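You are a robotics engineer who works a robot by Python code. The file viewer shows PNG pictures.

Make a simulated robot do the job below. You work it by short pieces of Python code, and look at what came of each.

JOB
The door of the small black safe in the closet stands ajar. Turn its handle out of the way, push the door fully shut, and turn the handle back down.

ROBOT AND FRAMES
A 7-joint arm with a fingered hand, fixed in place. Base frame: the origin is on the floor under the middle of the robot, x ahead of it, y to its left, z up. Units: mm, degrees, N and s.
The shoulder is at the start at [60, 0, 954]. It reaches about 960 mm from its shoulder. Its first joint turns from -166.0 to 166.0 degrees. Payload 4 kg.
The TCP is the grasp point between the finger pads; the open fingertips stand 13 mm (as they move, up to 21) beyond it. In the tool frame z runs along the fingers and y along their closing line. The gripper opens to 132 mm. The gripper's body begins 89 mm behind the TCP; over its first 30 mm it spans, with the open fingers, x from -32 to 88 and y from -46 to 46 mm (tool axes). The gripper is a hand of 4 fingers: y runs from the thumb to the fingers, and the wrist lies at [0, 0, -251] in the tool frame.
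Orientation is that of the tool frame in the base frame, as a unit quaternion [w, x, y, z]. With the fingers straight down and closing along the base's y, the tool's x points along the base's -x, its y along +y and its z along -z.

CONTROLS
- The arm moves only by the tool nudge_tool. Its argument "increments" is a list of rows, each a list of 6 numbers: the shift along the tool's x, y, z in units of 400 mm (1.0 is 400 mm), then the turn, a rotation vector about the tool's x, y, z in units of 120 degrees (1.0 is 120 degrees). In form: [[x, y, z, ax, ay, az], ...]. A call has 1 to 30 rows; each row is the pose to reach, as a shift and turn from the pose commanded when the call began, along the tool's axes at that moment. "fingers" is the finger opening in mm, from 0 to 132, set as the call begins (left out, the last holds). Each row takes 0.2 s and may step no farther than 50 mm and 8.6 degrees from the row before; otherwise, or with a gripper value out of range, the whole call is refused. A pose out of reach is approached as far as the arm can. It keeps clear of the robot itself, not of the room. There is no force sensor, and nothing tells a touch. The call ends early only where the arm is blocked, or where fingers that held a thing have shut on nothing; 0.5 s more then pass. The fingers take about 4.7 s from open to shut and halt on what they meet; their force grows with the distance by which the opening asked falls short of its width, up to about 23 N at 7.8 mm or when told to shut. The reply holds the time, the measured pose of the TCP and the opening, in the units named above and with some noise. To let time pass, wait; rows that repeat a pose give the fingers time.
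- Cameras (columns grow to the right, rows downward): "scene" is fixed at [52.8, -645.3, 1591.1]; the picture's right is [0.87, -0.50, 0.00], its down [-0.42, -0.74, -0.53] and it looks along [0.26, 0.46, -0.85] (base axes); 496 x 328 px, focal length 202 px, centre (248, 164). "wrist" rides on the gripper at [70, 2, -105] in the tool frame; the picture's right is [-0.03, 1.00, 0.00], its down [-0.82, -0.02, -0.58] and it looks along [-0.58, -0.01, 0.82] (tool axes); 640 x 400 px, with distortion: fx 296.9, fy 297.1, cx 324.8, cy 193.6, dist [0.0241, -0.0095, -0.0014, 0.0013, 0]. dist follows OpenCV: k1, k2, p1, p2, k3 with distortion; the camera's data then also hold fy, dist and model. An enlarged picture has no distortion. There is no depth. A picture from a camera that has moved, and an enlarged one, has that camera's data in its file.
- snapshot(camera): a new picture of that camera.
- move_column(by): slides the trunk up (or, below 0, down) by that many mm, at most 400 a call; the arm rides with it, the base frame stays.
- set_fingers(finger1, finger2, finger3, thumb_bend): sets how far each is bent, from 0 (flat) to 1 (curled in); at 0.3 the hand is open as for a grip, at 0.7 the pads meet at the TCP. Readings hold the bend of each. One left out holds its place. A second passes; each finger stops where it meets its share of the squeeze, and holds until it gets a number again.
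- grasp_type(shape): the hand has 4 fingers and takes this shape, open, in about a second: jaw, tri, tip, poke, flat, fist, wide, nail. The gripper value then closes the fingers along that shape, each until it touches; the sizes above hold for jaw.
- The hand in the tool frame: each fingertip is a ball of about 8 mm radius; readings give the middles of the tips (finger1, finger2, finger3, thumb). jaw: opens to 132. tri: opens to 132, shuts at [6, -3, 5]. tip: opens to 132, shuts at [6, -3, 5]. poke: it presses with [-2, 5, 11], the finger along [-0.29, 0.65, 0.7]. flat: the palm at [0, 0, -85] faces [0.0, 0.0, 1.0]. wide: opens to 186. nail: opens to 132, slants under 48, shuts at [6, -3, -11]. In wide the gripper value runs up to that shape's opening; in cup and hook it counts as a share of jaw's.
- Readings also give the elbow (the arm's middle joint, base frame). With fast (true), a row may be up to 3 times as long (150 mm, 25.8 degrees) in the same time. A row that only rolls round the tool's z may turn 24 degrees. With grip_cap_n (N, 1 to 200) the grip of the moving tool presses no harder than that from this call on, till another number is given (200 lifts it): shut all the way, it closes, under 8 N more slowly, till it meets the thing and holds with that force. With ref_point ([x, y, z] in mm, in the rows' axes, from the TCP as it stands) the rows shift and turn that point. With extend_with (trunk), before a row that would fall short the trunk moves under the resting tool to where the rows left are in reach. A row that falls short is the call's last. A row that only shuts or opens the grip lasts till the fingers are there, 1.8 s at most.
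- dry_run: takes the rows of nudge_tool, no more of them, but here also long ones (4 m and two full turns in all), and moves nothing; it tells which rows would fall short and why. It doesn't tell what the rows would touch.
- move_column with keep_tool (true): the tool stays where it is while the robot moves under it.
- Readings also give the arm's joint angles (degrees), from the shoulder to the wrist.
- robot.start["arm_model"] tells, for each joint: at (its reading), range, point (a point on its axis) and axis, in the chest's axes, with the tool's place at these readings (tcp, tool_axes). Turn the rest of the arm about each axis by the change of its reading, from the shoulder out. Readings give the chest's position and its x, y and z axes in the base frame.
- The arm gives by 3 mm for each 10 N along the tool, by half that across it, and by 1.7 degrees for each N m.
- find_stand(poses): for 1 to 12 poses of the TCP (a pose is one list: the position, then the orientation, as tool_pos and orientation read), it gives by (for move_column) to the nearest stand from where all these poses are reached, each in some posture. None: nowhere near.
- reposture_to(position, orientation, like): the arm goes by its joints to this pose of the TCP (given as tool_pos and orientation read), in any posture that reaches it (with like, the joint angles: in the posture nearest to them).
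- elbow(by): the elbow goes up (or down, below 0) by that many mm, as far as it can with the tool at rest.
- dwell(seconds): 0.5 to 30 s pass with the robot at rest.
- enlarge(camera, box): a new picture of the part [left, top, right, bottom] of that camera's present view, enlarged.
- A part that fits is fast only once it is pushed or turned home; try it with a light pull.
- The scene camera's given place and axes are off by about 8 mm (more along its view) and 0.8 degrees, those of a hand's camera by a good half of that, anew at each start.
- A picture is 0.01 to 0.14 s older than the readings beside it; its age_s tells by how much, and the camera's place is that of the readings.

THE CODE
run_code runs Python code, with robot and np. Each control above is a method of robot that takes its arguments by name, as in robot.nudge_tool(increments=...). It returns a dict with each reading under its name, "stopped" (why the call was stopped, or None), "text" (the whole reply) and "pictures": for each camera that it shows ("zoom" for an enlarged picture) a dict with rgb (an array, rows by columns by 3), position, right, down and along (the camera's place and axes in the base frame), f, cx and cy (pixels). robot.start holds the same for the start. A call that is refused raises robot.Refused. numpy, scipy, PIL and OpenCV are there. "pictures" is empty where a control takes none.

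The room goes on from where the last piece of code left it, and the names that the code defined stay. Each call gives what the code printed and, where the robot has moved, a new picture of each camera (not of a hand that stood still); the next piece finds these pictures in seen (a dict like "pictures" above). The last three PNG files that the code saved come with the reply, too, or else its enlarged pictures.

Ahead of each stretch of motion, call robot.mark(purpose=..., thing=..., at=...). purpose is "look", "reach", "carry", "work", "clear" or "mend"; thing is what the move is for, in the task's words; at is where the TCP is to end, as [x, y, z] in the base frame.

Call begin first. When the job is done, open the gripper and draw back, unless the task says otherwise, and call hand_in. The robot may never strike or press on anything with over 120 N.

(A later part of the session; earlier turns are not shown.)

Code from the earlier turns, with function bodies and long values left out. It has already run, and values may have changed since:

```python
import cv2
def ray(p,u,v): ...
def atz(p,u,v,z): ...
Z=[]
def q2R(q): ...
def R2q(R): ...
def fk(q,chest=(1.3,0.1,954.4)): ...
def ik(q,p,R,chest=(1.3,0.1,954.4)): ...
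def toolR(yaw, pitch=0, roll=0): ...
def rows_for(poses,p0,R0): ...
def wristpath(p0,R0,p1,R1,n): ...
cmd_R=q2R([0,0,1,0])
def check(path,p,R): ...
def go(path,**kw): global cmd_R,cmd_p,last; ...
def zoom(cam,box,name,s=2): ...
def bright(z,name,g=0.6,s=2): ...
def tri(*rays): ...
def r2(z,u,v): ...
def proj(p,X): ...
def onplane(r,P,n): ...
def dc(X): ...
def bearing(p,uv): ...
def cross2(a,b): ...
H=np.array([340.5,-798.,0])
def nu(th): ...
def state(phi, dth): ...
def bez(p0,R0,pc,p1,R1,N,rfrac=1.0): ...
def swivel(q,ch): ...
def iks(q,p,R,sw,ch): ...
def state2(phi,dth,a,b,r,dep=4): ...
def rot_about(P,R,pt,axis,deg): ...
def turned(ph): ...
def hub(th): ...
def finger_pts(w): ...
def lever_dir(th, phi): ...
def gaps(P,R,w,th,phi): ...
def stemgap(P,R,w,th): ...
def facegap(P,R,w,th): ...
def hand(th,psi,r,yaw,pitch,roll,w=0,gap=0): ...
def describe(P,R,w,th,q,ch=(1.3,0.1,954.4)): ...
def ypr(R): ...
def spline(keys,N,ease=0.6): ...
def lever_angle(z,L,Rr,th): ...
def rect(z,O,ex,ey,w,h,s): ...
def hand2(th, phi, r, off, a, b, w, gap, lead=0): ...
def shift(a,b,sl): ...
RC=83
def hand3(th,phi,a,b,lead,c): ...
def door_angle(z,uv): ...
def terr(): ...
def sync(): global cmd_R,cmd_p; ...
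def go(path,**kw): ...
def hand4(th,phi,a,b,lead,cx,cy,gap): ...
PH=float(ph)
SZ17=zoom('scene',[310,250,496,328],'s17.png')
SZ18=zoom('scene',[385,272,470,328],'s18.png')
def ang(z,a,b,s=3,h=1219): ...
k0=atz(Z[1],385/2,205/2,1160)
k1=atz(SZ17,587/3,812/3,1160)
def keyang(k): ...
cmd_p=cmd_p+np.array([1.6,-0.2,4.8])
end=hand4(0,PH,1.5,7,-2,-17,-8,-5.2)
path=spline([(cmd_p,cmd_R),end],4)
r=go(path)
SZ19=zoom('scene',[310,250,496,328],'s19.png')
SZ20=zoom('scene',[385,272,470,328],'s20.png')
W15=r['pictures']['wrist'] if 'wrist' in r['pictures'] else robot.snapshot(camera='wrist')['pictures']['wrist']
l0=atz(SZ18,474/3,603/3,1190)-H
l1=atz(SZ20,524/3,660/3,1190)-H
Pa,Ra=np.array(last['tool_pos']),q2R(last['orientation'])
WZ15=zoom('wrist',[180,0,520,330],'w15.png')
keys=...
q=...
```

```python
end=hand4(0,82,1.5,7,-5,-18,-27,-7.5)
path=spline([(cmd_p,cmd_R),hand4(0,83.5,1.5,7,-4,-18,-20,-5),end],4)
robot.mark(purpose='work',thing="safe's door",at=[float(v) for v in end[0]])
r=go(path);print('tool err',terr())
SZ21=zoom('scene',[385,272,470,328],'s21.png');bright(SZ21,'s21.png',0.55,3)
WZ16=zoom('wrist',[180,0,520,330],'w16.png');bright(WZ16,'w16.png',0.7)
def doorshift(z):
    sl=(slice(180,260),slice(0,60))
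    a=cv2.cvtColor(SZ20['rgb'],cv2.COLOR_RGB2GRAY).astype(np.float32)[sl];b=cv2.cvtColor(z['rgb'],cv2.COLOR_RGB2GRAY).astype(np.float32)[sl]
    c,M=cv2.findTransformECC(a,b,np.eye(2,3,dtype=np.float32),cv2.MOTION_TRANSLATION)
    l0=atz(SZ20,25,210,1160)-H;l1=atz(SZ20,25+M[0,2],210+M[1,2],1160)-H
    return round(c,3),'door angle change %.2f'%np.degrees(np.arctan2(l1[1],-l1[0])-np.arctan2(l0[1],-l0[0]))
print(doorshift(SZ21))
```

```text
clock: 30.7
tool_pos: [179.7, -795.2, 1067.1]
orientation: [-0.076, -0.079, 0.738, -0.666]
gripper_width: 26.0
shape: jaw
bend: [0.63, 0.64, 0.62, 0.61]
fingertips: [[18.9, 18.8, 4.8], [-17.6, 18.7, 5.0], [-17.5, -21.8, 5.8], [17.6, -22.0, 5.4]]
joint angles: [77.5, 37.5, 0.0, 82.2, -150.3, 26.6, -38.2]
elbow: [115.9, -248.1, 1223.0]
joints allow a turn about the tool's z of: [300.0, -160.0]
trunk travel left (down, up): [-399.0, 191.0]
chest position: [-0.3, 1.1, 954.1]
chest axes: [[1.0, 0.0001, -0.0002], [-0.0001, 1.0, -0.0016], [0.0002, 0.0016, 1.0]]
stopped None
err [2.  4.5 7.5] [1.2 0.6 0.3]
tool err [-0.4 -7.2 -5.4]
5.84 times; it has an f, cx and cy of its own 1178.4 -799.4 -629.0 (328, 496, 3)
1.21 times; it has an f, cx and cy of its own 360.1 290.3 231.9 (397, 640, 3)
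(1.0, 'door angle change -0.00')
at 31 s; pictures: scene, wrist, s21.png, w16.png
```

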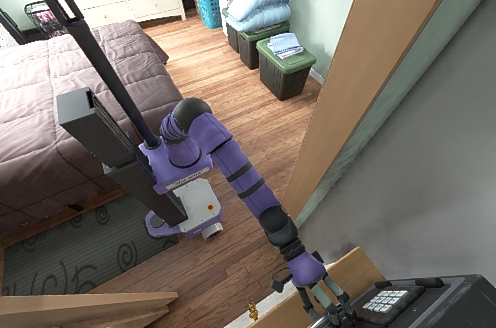

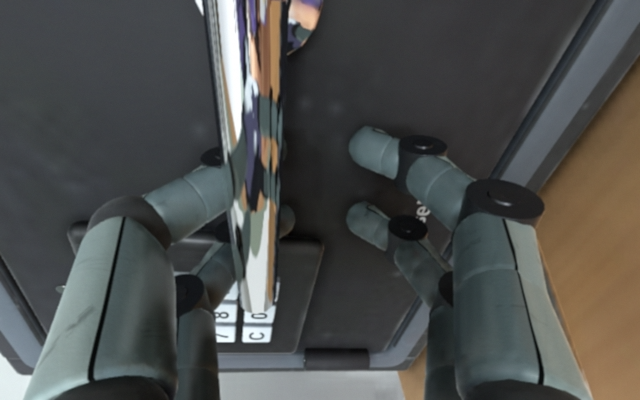

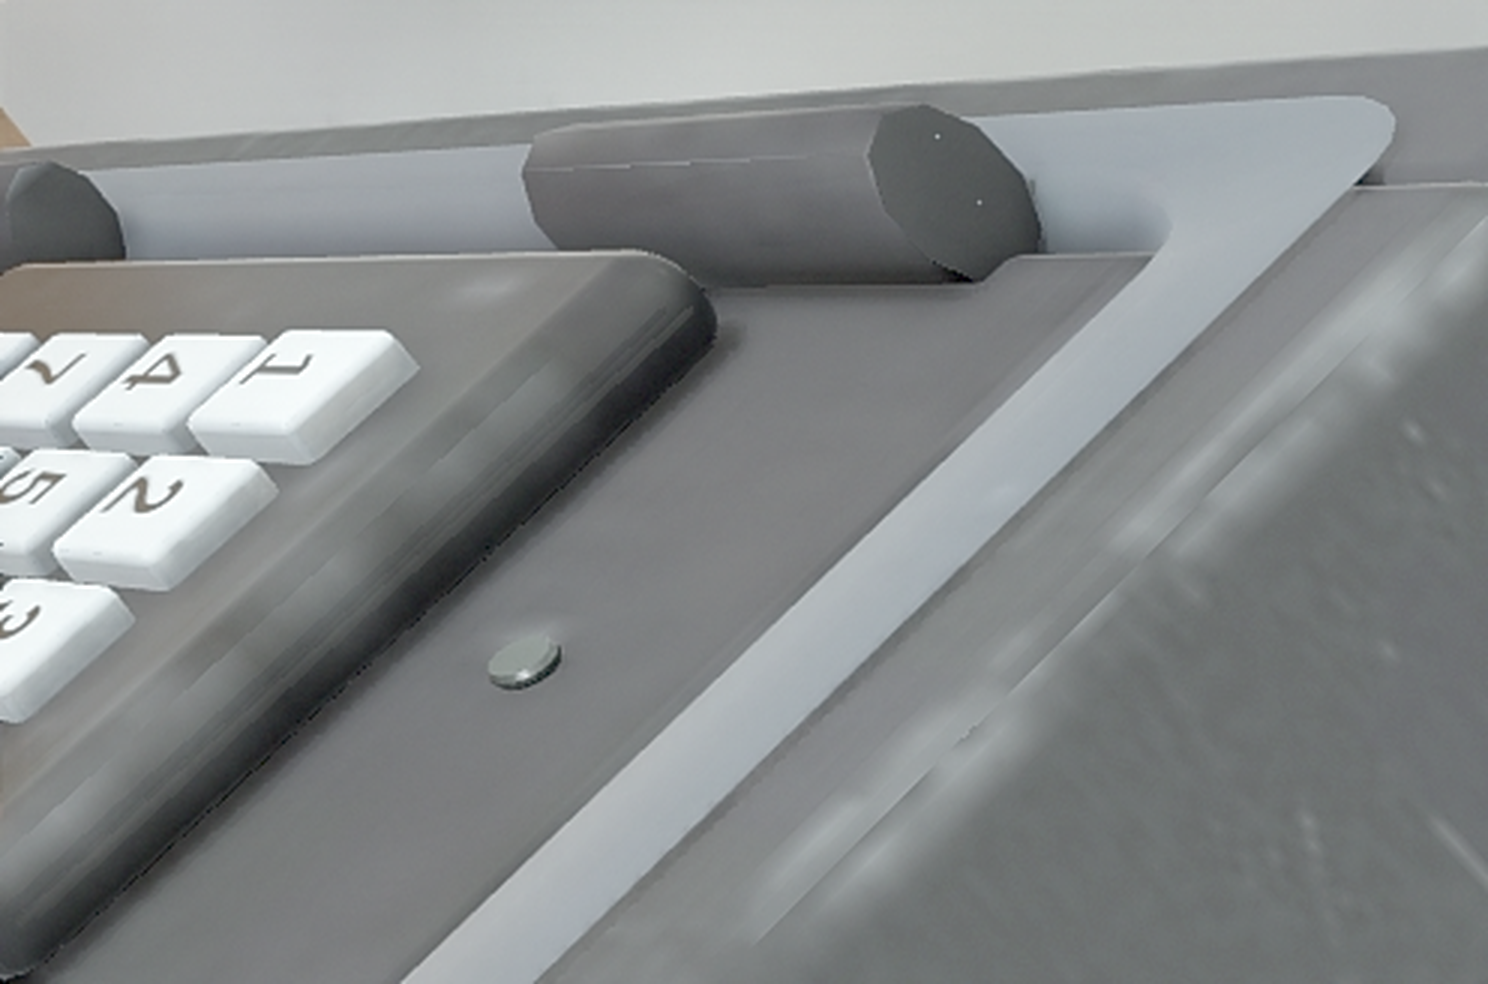

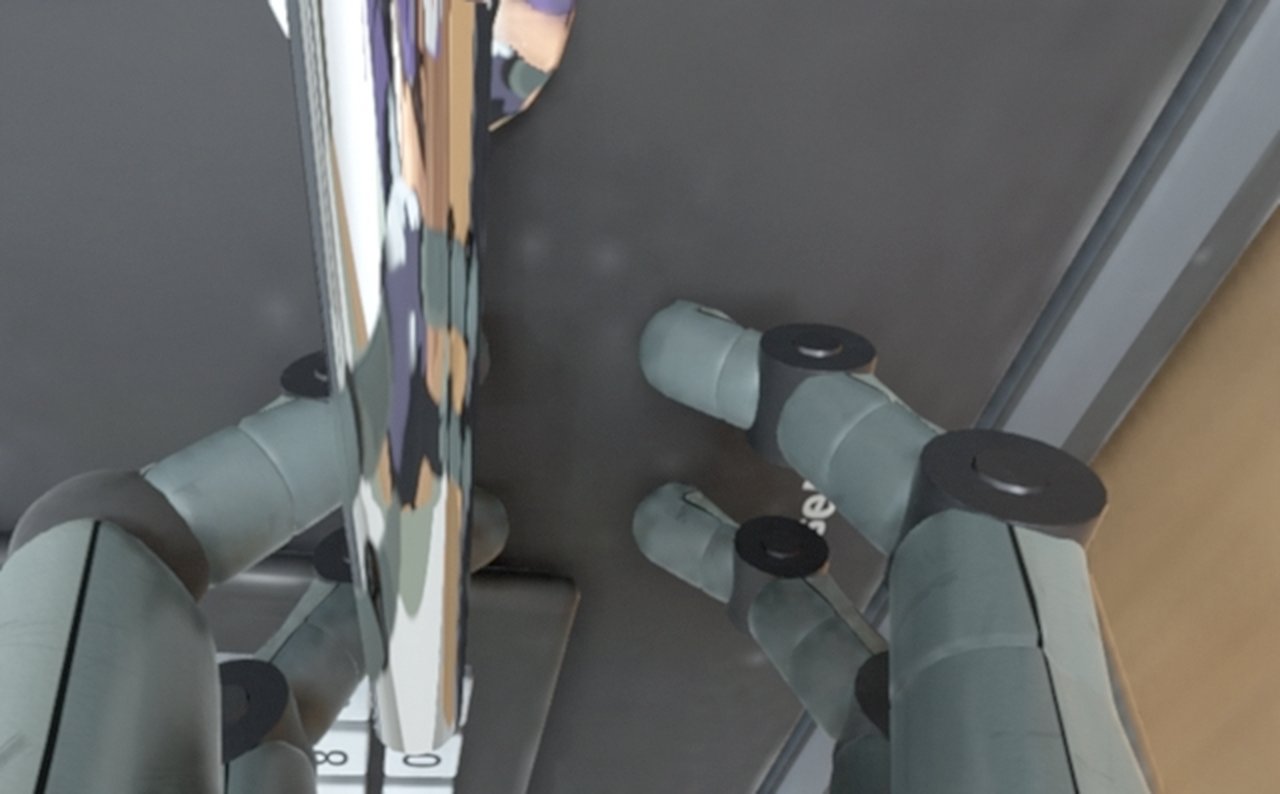

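```python
path=spline([(cmd_p,cmd_R),hand4(0,78,2,7,-7,-18,-30,-3.8),hand4(0,68,2.5,7,-8,-18,-32,-3.4),hand4(0,56,3,7,-8,-18,-32,-3.4)],6)
print(check(path,cmd_p,cmd_R))
robot.mark(purpose='work',thing="safe's handle",at=[float(v) for v in hand4(0,0,7,8.5,-7,-18,-32,-2)[0]])
r=go(path);print('tool err',terr())
SZ22=zoom('scene',[385,272,470,328],'s22.png');bright(SZ22,'s22.png',0.55,2)
WZ17=zoom('wrist',[180,0,520,330],'w17.png');bright(WZ17,'w17.png',0.7)
print(doorshift(SZ22))
```

```text
(np.float64(7.787008554083677), np.float64(6.128154240315211))
clock: 32.4
tool_pos: [160.1, -796.2, 1046.0]
orientation: [-0.245, -0.246, 0.705, -0.618]
gripper_width: 20.9
shape: jaw
bend: [0.63, 0.64, 0.63, 0.64]
fingertips: [[18.9, 18.8, 4.8], [-17.6, 18.7, 5.0], [-18.4, -19.5, 5.1], [18.3, -16.9, 4.5]]
joint angles: [71.3, 38.7, -11.3, 84.2, -153.9, 26.4, -56.0]
elbow: [135.8, -246.2, 1220.0]
joints allow a turn about the tool's z of: [330.0, -130.0]
trunk travel left (down, up): [-399.0, 191.0]
chest position: [1.0, 0.6, 952.7]
chest axes: [[1.0, 0.0001, -0.001], [-0.0001, 1.0, -0.0008], [0.001, 0.0008, 1.0]]
stopped None
err [ 8.  -1.1 10.8] [0.5 0.3 1.1]
tool err [  1.3 -13.4  -0.6]
5.84 times; it has an f, cx and cy of its own 1178.4 -799.4 -629.0 (328, 496, 3)
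1.21 times; it has an f, cx and cy of its own 360.1 290.3 231.9 (397, 640, 3)
(1.0, 'door angle change 0.00')
at 32 s; pictures: scene, wrist, s22.png, w17.png
```

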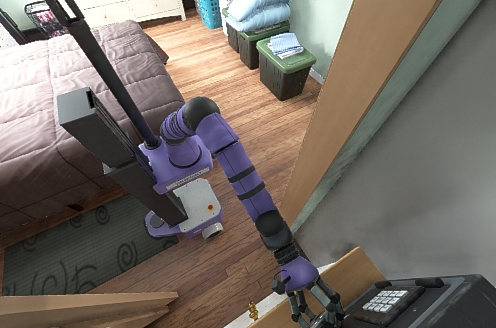

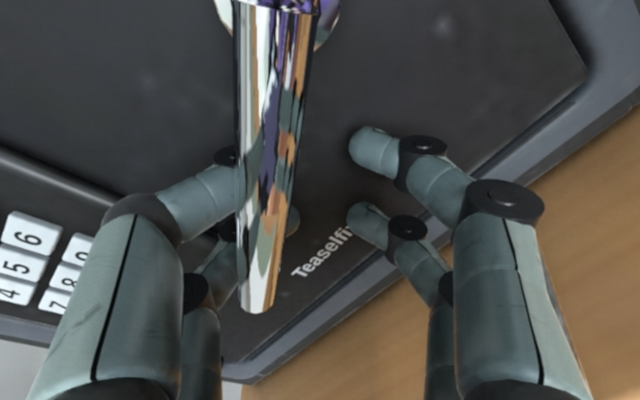

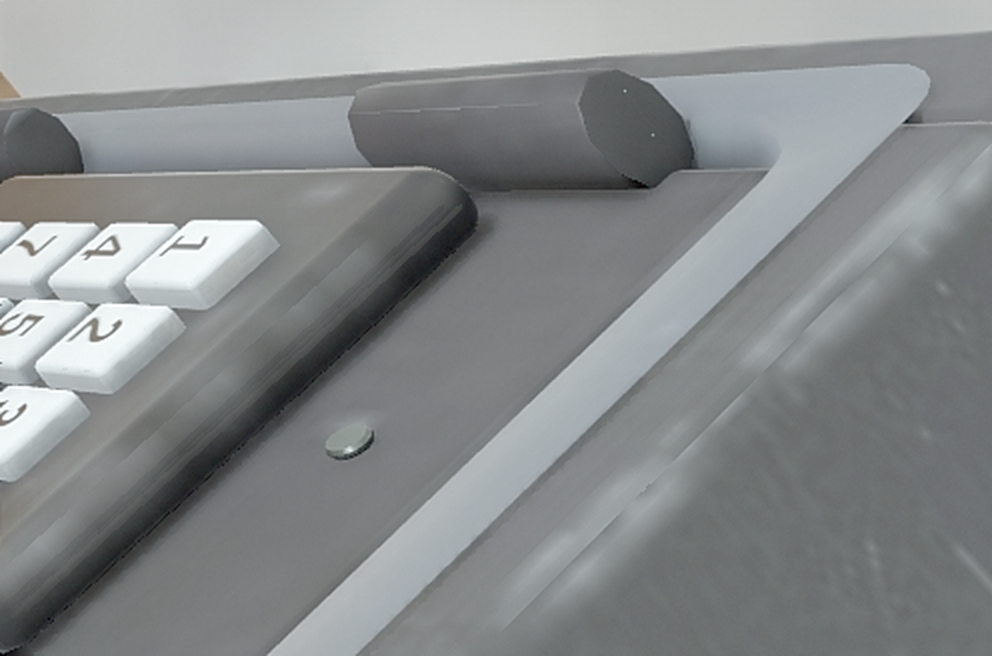

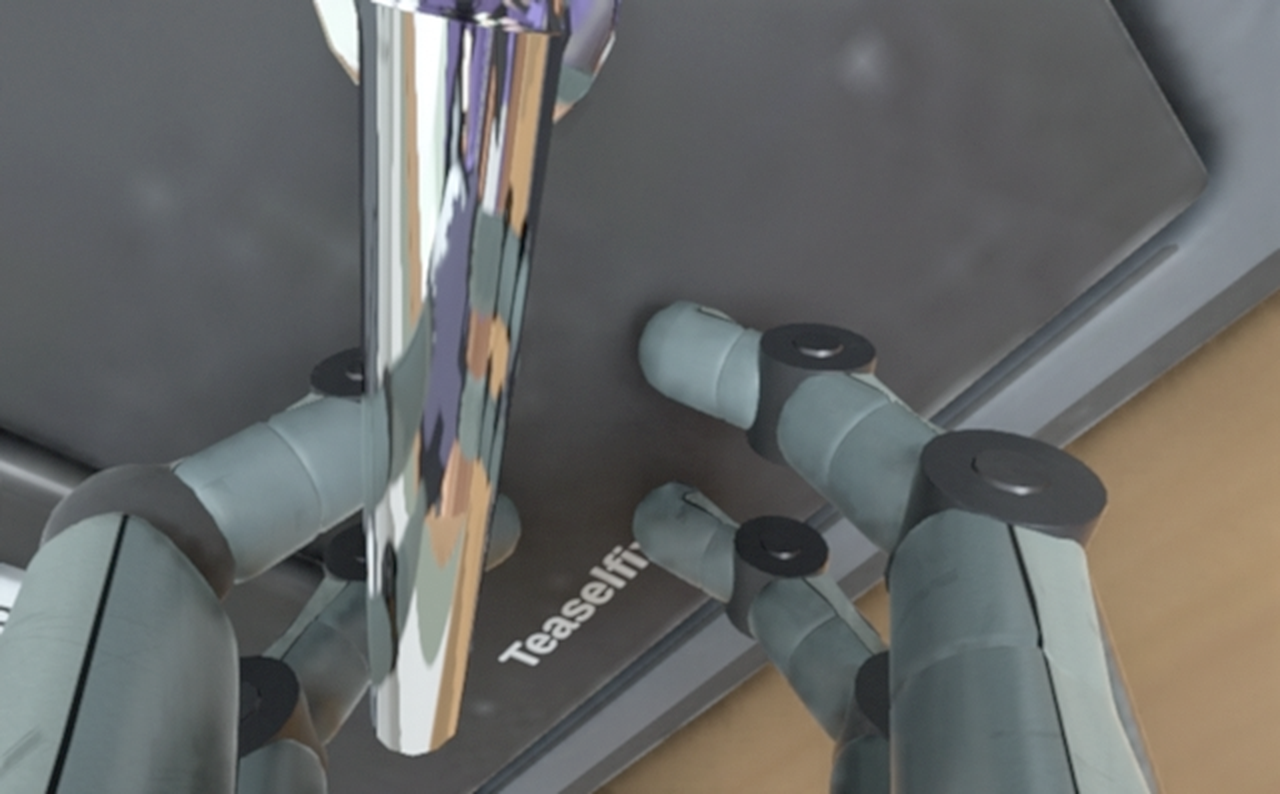

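```python
ph,o=lever_angle(WZ17,[(358,10),(373,725)],[(567,35),(457,730)],0.3);print(ph,o)
Pa,Ra=np.array(last['tool_pos']),q2R(last['orientation'])
X=hub(0.3)+RC*lever_dir(0.3,-ph);print('cmd',cmd_R.T@(X-cmd_p),'actual',Ra.T@(X-Pa),facegap(Pa,Ra,22,0),gaps(Pa,Ra,23,0.3,-ph),gaps(Pa,Ra,18,0.3,-ph)[0])
ph16,o=lever_angle(WZ16,[(287,10),(378,730)],[(492,10),(462,725)],0.3);print(ph16,o)
z=zoom('scene',[285,285,355,328],'s23.png');bright(z,'s23.png',0.6,3)
```

```text
60.6 -1.0
cmd [-17.3 -37.9 -33. ] actual [-18.9 -24.3 -32.2] [ 0.2  1.7 -2.6 -4.2] (array([34.1, 39.6, -2.6,  4.3]), array([37.6, 73.3, 84.8, 49.4])) [32.3 37.7 -3.9  2.9]
84.9 -3.4
7.09 times; it has an f, cx and cy of its own 1430.9 -262.2 -834.1 (328, 496, 3)
at 32 s; pictures: s23.png
```

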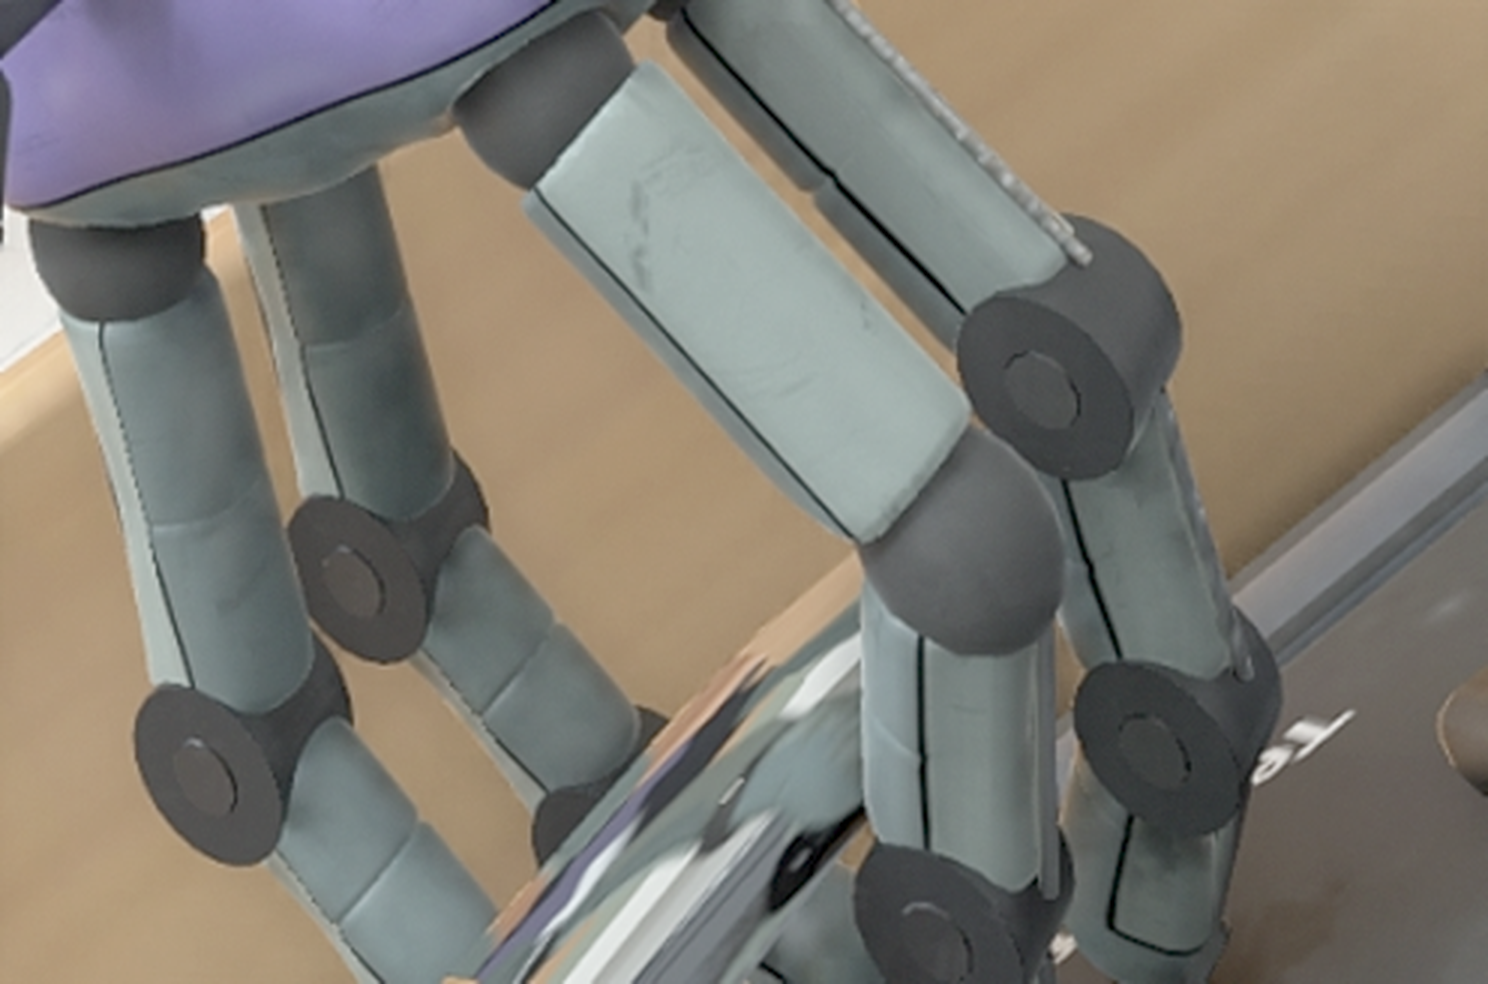

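```python
CY=-37.9
def ret(p):
    return hand4(0,p,np.interp(p,[0,60],[7,3]),np.interp(p,[0,30,60],[8,7,7]),np.interp(p,[0,45,60],[-7,-9,-12]),-18,CY,np.interp(p,[0,25,40,60],[-1,-1.5,-3,-3.4]))
q=last['joint angles']
for p in (55,45,35,25,15,5,0):
    q=ik(q,*ret(p));print(p,q)
path=spline([(cmd_p,cmd_R),ret(52),ret(44),ret(36)],6)
r=go(path);print('tool err',terr())
def ok(): return terr()[1]>-15 and last['fingertips'][2][1]>-25 and not last['stopped']
if ok():
    r=go(spline([(cmd_p,cmd_R),ret(31),ret(26)],3));print('tool err',terr())
SZ23=zoom('scene',[385,272,470,328],'s23.png');bright(SZ23,'s23.png',0.55,2)
WZ18=zoom('wrist',[180,0,520,330],'w18.png');bright(WZ18,'w18.png',0.7)
print(doorshift(SZ23))
```

```text
55 [  72.1   39.3  -11.9   85.6 -157.4   27.3  -57.3]
45 [  71.2   39.7  -14.6   86.3 -159.4   27.5  -61.7]
35 [  69.6   40.1  -18.3   86.9 -161.1   27.5  -67.4]
25 [  67.7   40.5  -22.4   87.5 -162.3   27.3  -73.3]
15 [  65.6   41.2  -26.9   87.7 -162.9   26.9  -79.4]
5 [  63.3   42.   -31.5   87.8 -163.4   26.6  -85.5]
0 [  62.1   42.5  -33.9   87.8 -163.6   26.4  -88.5]
clock: 34.1
tool_pos: [138.2, -794.3, 1032.3]
orientation: [-0.364, -0.358, 0.654, -0.559]
gripper_width: 22.6
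shape: jaw
bend: [0.63, 0.64, 0.63, 0.63]
fingertips: [[18.9, 18.8, 4.8], [-17.6, 18.7, 5.0], [-18.1, -19.6, 5.1], [18.1, -19.1, 4.7]]
joint angles: [68.7, 40.0, -17.7, 85.9, -157.6, 27.7, -68.9]
elbow: [142.5, -252.4, 1213.7]
joints allow a turn about the tool's z of: [340.0, -110.0]
trunk travel left (down, up): [-399.0, 191.0]
chest position: [1.5, 0.5, 952.4]
chest axes: [[1.0, 0.0001, -0.0016], [-0.0001, 1.0, -0.0007], [0.0016, 0.0007, 1.0]]
stopped None
err [14.  -0.5  7.7] [0.2 1.  0.8]
tool err [  0.3 -15.9  -1.5]
5.84 times; it has an f, cx and cy of its own 1178.4 -799.4 -629.0 (328, 496, 3)
1.21 times; it has an f, cx and cy of its own 360.1 290.3 231.9 (397, 640, 3)
(1.0, 'door angle change 0.00')
at 34 s; pictures: scene, wrist, s23.png, w18.png
```

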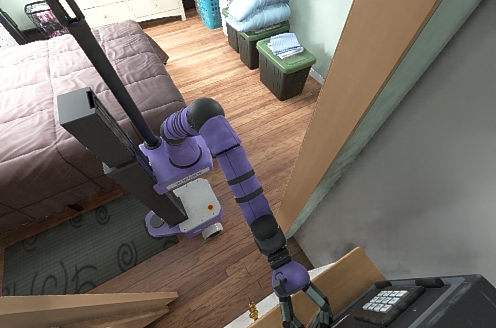

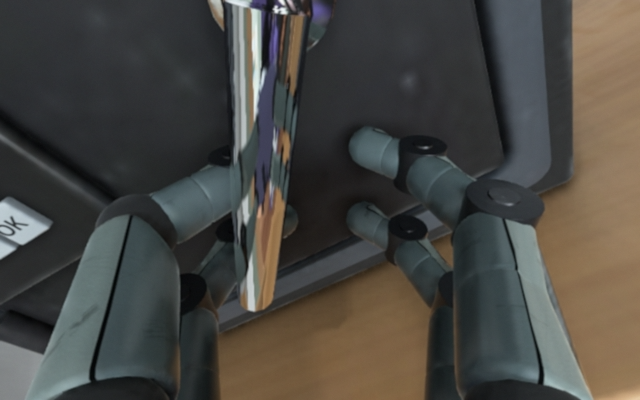

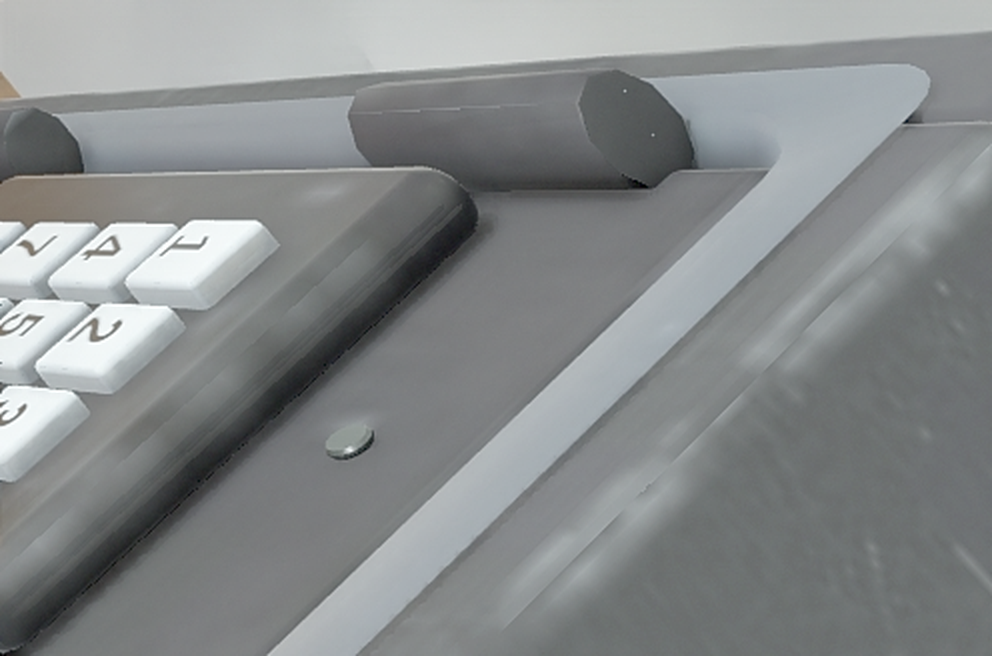

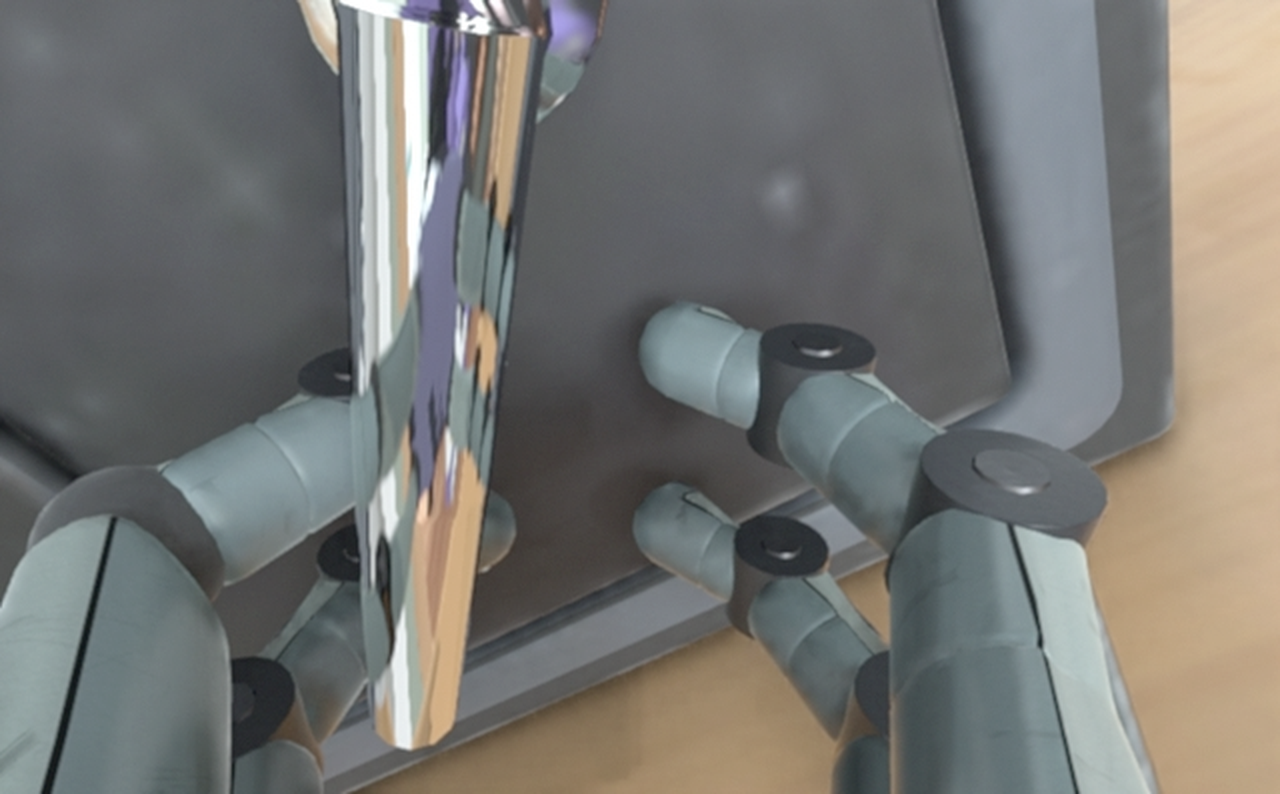

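```python
ph,o=lever_angle(WZ18,[(338,10),(372,720)],[(545,40),(452,725)],0.3);print(ph,o)
Pa,Ra=np.array(last['tool_pos']),q2R(last['orientation'])
X=hub(0.3)+RC*lever_dir(0.3,-ph);print('cmd',cmd_R.T@(X-cmd_p),'actual',Ra.T@(X-Pa),facegap(Pa,Ra,22,0),gaps(Pa,Ra,23,0.3,-ph))
assert ph<40
def ret(p):
    return hand4(0,p,np.interp(p,[0,60],[7,3]),np.interp(p,[0,30,60],[7.5,6.5,7]),np.interp(p,[0,45,60],[-7,-9,-12]),-16,CY,np.interp(p,[0,20,29,36],[1,0.5,-0.5,-2.6]))
r=go(spline([(cmd_p,cmd_R),ret(30)],3));print('tool err',terr())
SZ24=zoom('scene',[385,272,470,328],'s24.png');bright(SZ24,'s24.png',0.55,2)
WZ19=zoom('wrist',[180,0,520,330],'w19.png');bright(WZ19,'w19.png',0.7)
print(doorshift(SZ24))
```

```text
39.5 1.4
cmd [-17.6 -42.4 -31.9] actual [-17.8 -26.3 -30.6] [ 1.8  4.  -0.5 -2.7] (array([35.5, 40.5, -5.2,  1.7]), array([39. , 75. , 85.4, 50.1]))
clock: 35.3
tool_pos: [130.8, -792.8, 1030.5]
orientation: [-0.391, -0.386, 0.634, -0.545]
gripper_width: 21.9
shape: jaw
bend: [0.63, 0.64, 0.62, 0.63]
fingertips: [[18.9, 18.8, 4.8], [-17.6, 18.7, 5.0], [-18.1, -20.7, 4.8], [19.2, -20.3, 5.6]]
joint angles: [68.1, 40.3, -19.4, 86.6, -159.3, 28.6, -71.6]
elbow: [147.8, -249.4, 1213.3]
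joints allow a turn about the tool's z of: [350.0, -100.0]
trunk travel left (down, up): [-399.0, 191.0]
chest position: [1.4, 0.7, 953.1]
chest axes: [[1.0, 0.0001, -0.0017], [-0.0001, 1.0, -0.0005], [0.0017, 0.0005, 1.0]]
stopped None
err [13.1 -0.7  8.2] [0.4 1.2 1.3]
tool err [  2.7 -15.2  -1.2]
5.84 times; it has an f, cx and cy of its own 1178.4 -799.4 -629.0 (328, 496, 3)
1.21 times; it has an f, cx and cy of its own 360.1 290.3 231.9 (397, 640, 3)
(0.999, 'door angle change 0.01')
at 35 s; pictures: scene, wrist, s24.png, w19.png
```

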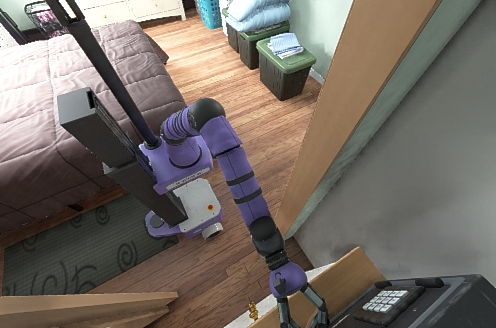

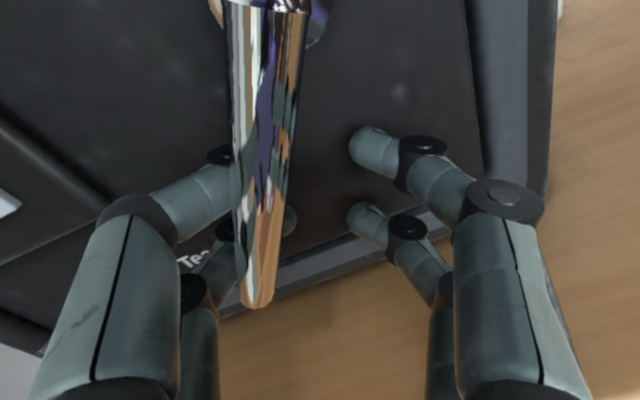

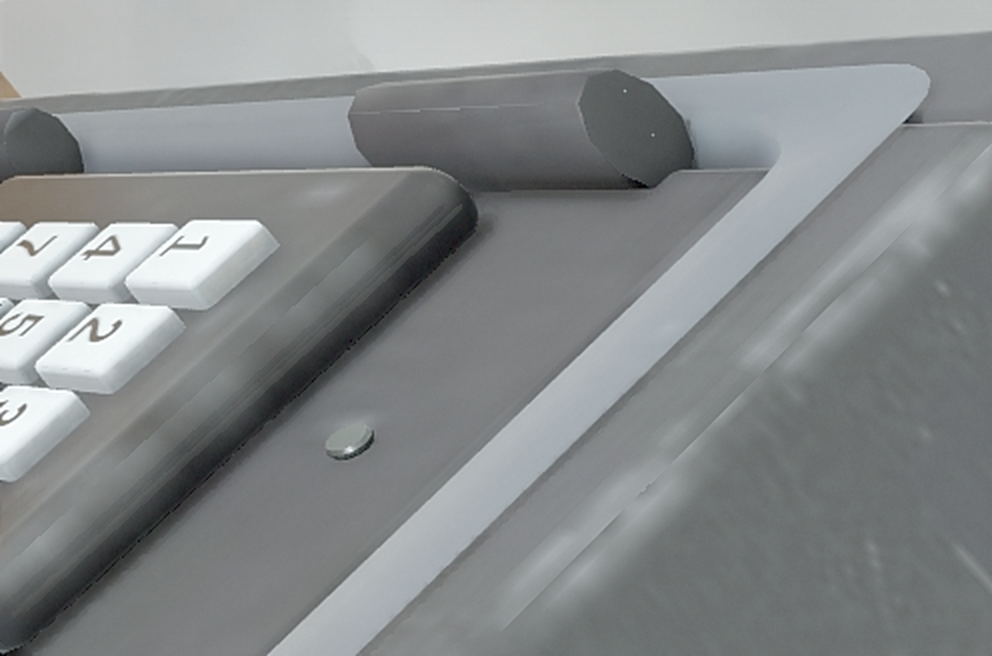

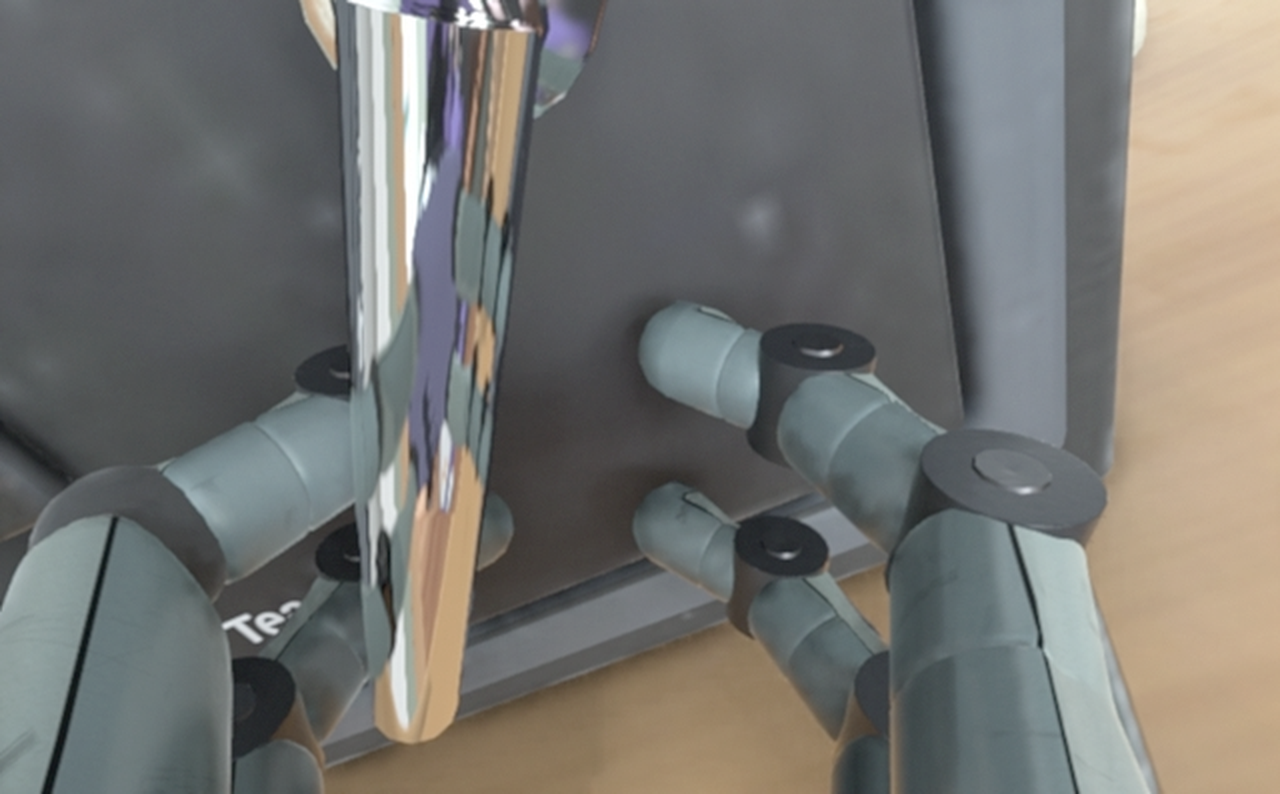

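```python
print(lever_angle(WZ19,[(335,10),(376,715)],[(541,35),(456,720)],0.3))
r=go(spline([(cmd_p,cmd_R),ret(26),ret(22)],3));print('tool err',terr())
if terr()[1]>-17.5 and last['fingertips'][2][1]>-25 and not last['stopped']:
    r=go(spline([(cmd_p,cmd_R),ret(15),ret(8),ret(2)],5));print('tool err',terr())
SZ25=zoom('scene',[385,272,470,328],'s25.png');bright(SZ25,'s25.png',0.55,2)
WZ20=zoom('wrist',[180,0,520,330],'w20.png');bright(WZ20,'w20.png',0.7)
print(doorshift(SZ25))
```

```text
(np.float64(33.6), 2.7)
clock: 36.3
tool_pos: [122.0, -792.5, 1029.4]
orientation: [-0.432, -0.424, 0.611, -0.51]
gripper_width: 21.6
shape: jaw
bend: [0.63, 0.64, 0.63, 0.64]
fingertips: [[18.9, 18.8, 4.8], [-17.6, 18.7, 5.0], [-18.3, -18.9, 5.1], [17.6, -18.8, 5.0]]
joint angles: [66.1, 40.7, -23.2, 87.0, -159.8, 27.9, -76.7]
elbow: [155.9, -250.2, 1210.3]
joints allow a turn about the tool's z of: [360.0, -100.0]
trunk travel left (down, up): [-399.0, 191.0]
chest position: [1.6, 0.3, 953.1]
chest axes: [[1.0, 0.0001, -0.0019], [-0.0001, 1.0, 0.0], [0.0019, 0.0, 1.0]]
stopped None
err [14.7 -1.8  6.7] [-0.   0.9  1. ]
tool err [  3.  -16.   -0.4]
clock: 37.6
tool_pos: [99.3, -792.7, 1029.6]
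orientation: [-0.525, -0.502, 0.542, -0.423]
gripper_width: 22.6
shape: jaw
bend: [0.63, 0.64, 0.63, 0.63]
fingertips: [[18.9, 18.8, 4.8], [-17.6, 18.7, 5.0], [-18.3, -18.9, 5.1], [18.8, -18.0, 4.3]]
joint angles: [64.3, 41.6, -27.9, 87.4, -158.4, 28.3, -93.6]
elbow: [161.0, -251.2, 1208.6]
joints allow a turn about the tool's z of: [360.0, -80.0]
trunk travel left (down, up): [-399.0, 191.0]
chest position: [1.1, 0.3, 953.0]
chest axes: [[1.0, 0.0001, -0.0021], [-0.0001, 1.0, 0.0005], [0.0021, -0.0005, 1.0]]
stopped None
err [17.2 -3.2 -0.3] [-0.4  0.9  1.2]
tool err [  1.3 -17.4   0.8]
5.84 times; it has an f, cx and cy of its own 1178.4 -799.4 -629.0 (328, 496, 3)
1.21 times; it has an f, cx and cy of its own 360.1 290.3 231.9 (397, 640, 3)
(0.998, 'door angle change 0.19')
at 38 s; pictures: scene, wrist, s25.png, w20.png
```

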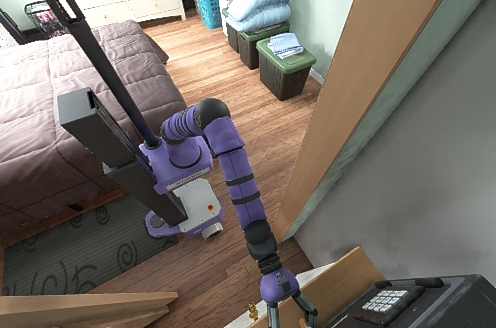

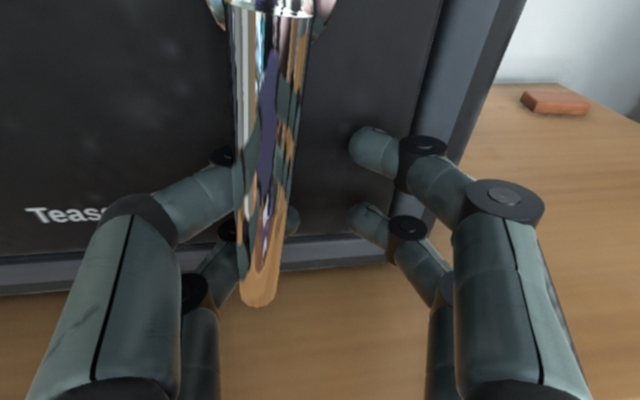

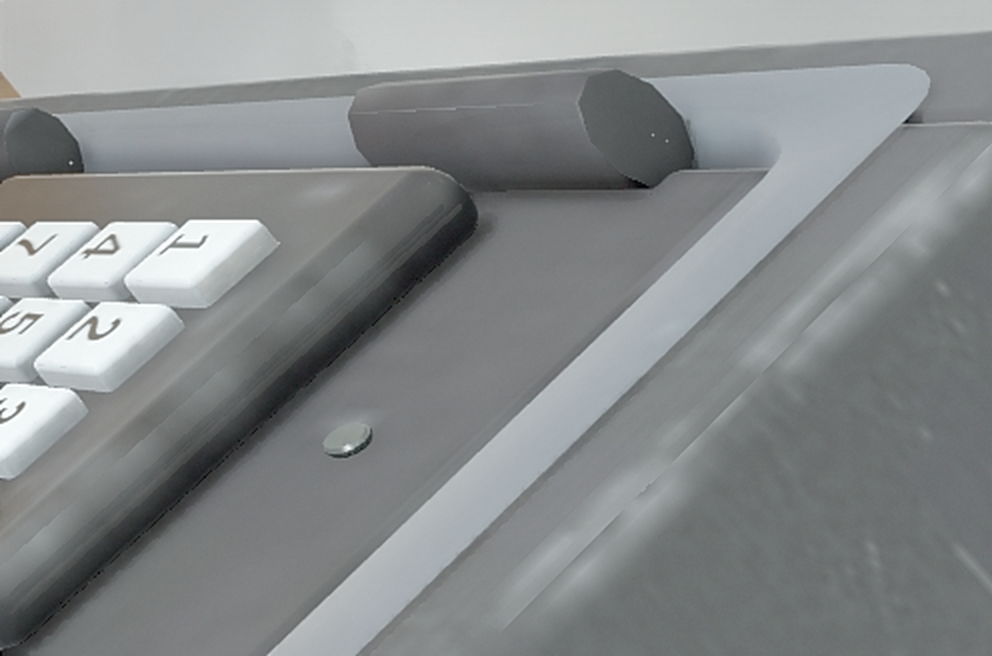

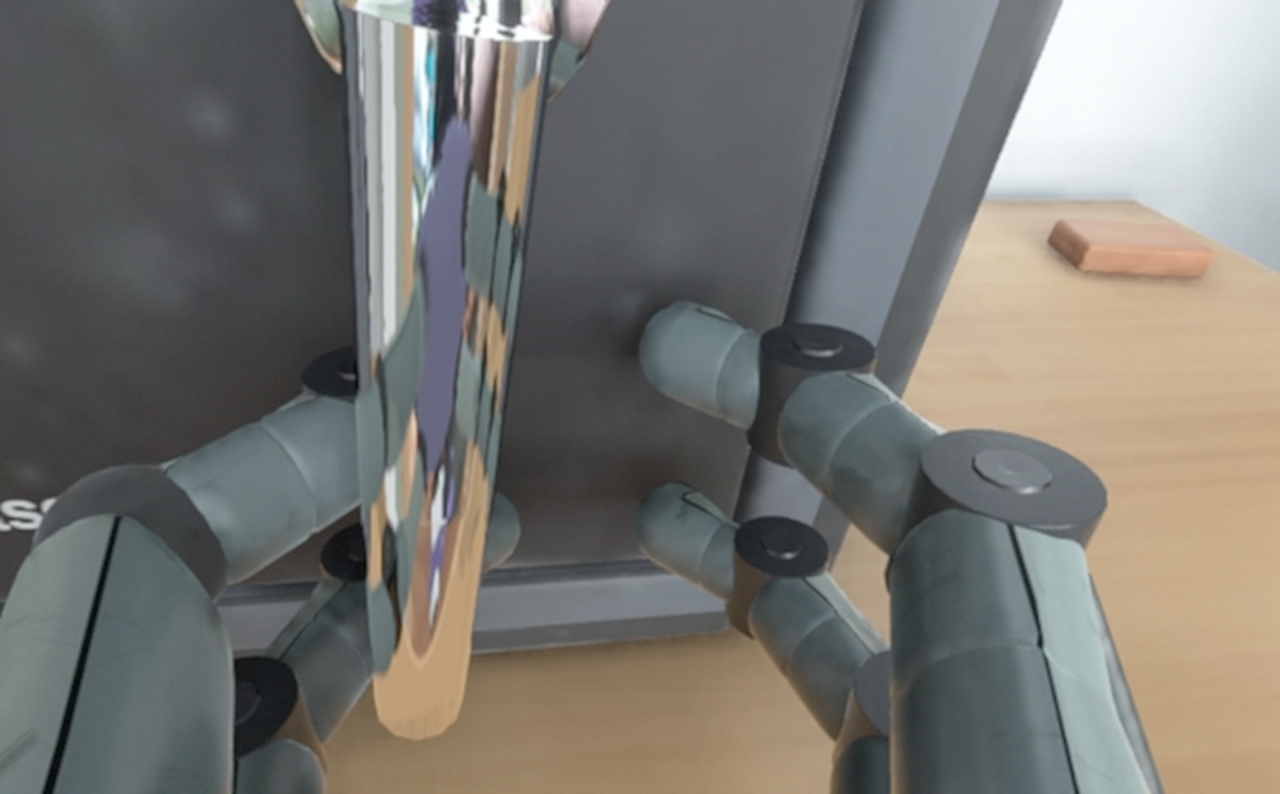

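```python
ph,o=lever_angle(WZ20,[(341,15),(376,710)],[(550,45),(461,712)],0.5);print(ph,o)
Pa,Ra=np.array(last['tool_pos']),q2R(last['orientation']);print(facegap(Pa,Ra,22,0))
assert 2<ph<9
pe=2-ph+0.4
end=hand4(0,pe,7,7.5,-7,-16,CY,-1.2)
robot.mark(purpose='work',thing="safe's handle",at=[float(v) for v in end[0]])
r=go(spline([(cmd_p,cmd_R),end],3));print('tool err',terr())
SZ26=zoom('scene',[385,272,470,328],'s26.png');bright(SZ26,'s26.png',0.55,2)
WZ21=zoom('wrist',[180,0,520,330],'w21.png');bright(WZ21,'w21.png',0.7)
print(doorshift(SZ26))
Pa,Ra=np.array(last['tool_pos']),q2R(last['orientation']);print(facegap(Pa,Ra,22,0))
```

```text
7.1 3.3
[ 3.1  6.7  1.5 -2.1]
clock: 38.8
tool_pos: [91.9, -792.6, 1033.3]
orientation: [0.555, 0.527, -0.509, 0.393]
gripper_width: 22.2
shape: jaw
bend: [0.63, 0.64, 0.63, 0.63]
fingertips: [[18.9, 18.8, 4.8], [-17.6, 18.7, 5.0], [-18.3, -19.8, 5.6], [18.3, -18.8, 4.9]]
joint angles: [63.2, 42.2, -30.5, 87.7, -159.9, 29.0, -97.2]
elbow: [165.8, -251.1, 1205.5]
joints allow a turn about the tool's z of: [360.0, -80.0]
trunk travel left (down, up): [-399.0, 191.0]
chest position: [1.3, 0.4, 953.1]
chest axes: [[1.0, 0.0001, -0.0023], [-0.0001, 1.0, 0.0004], [0.0023, -0.0004, 1.0]]
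stopped None
err [17.4 -1.  -1.3] [-0.2  1.1  1. ]
tool err [  2.1 -17.2  -1.5]
5.84 times; it has an f, cx and cy of its own 1178.4 -799.4 -629.0 (328, 496, 3)
1.21 times; it has an f, cx and cy of its own 360.1 290.3 231.9 (397, 640, 3)
(0.999, 'door angle change 0.19')
[ 3.2  6.8  1.6 -2. ]
at 39 s; pictures: scene, wrist, s26.png, w21.png
```

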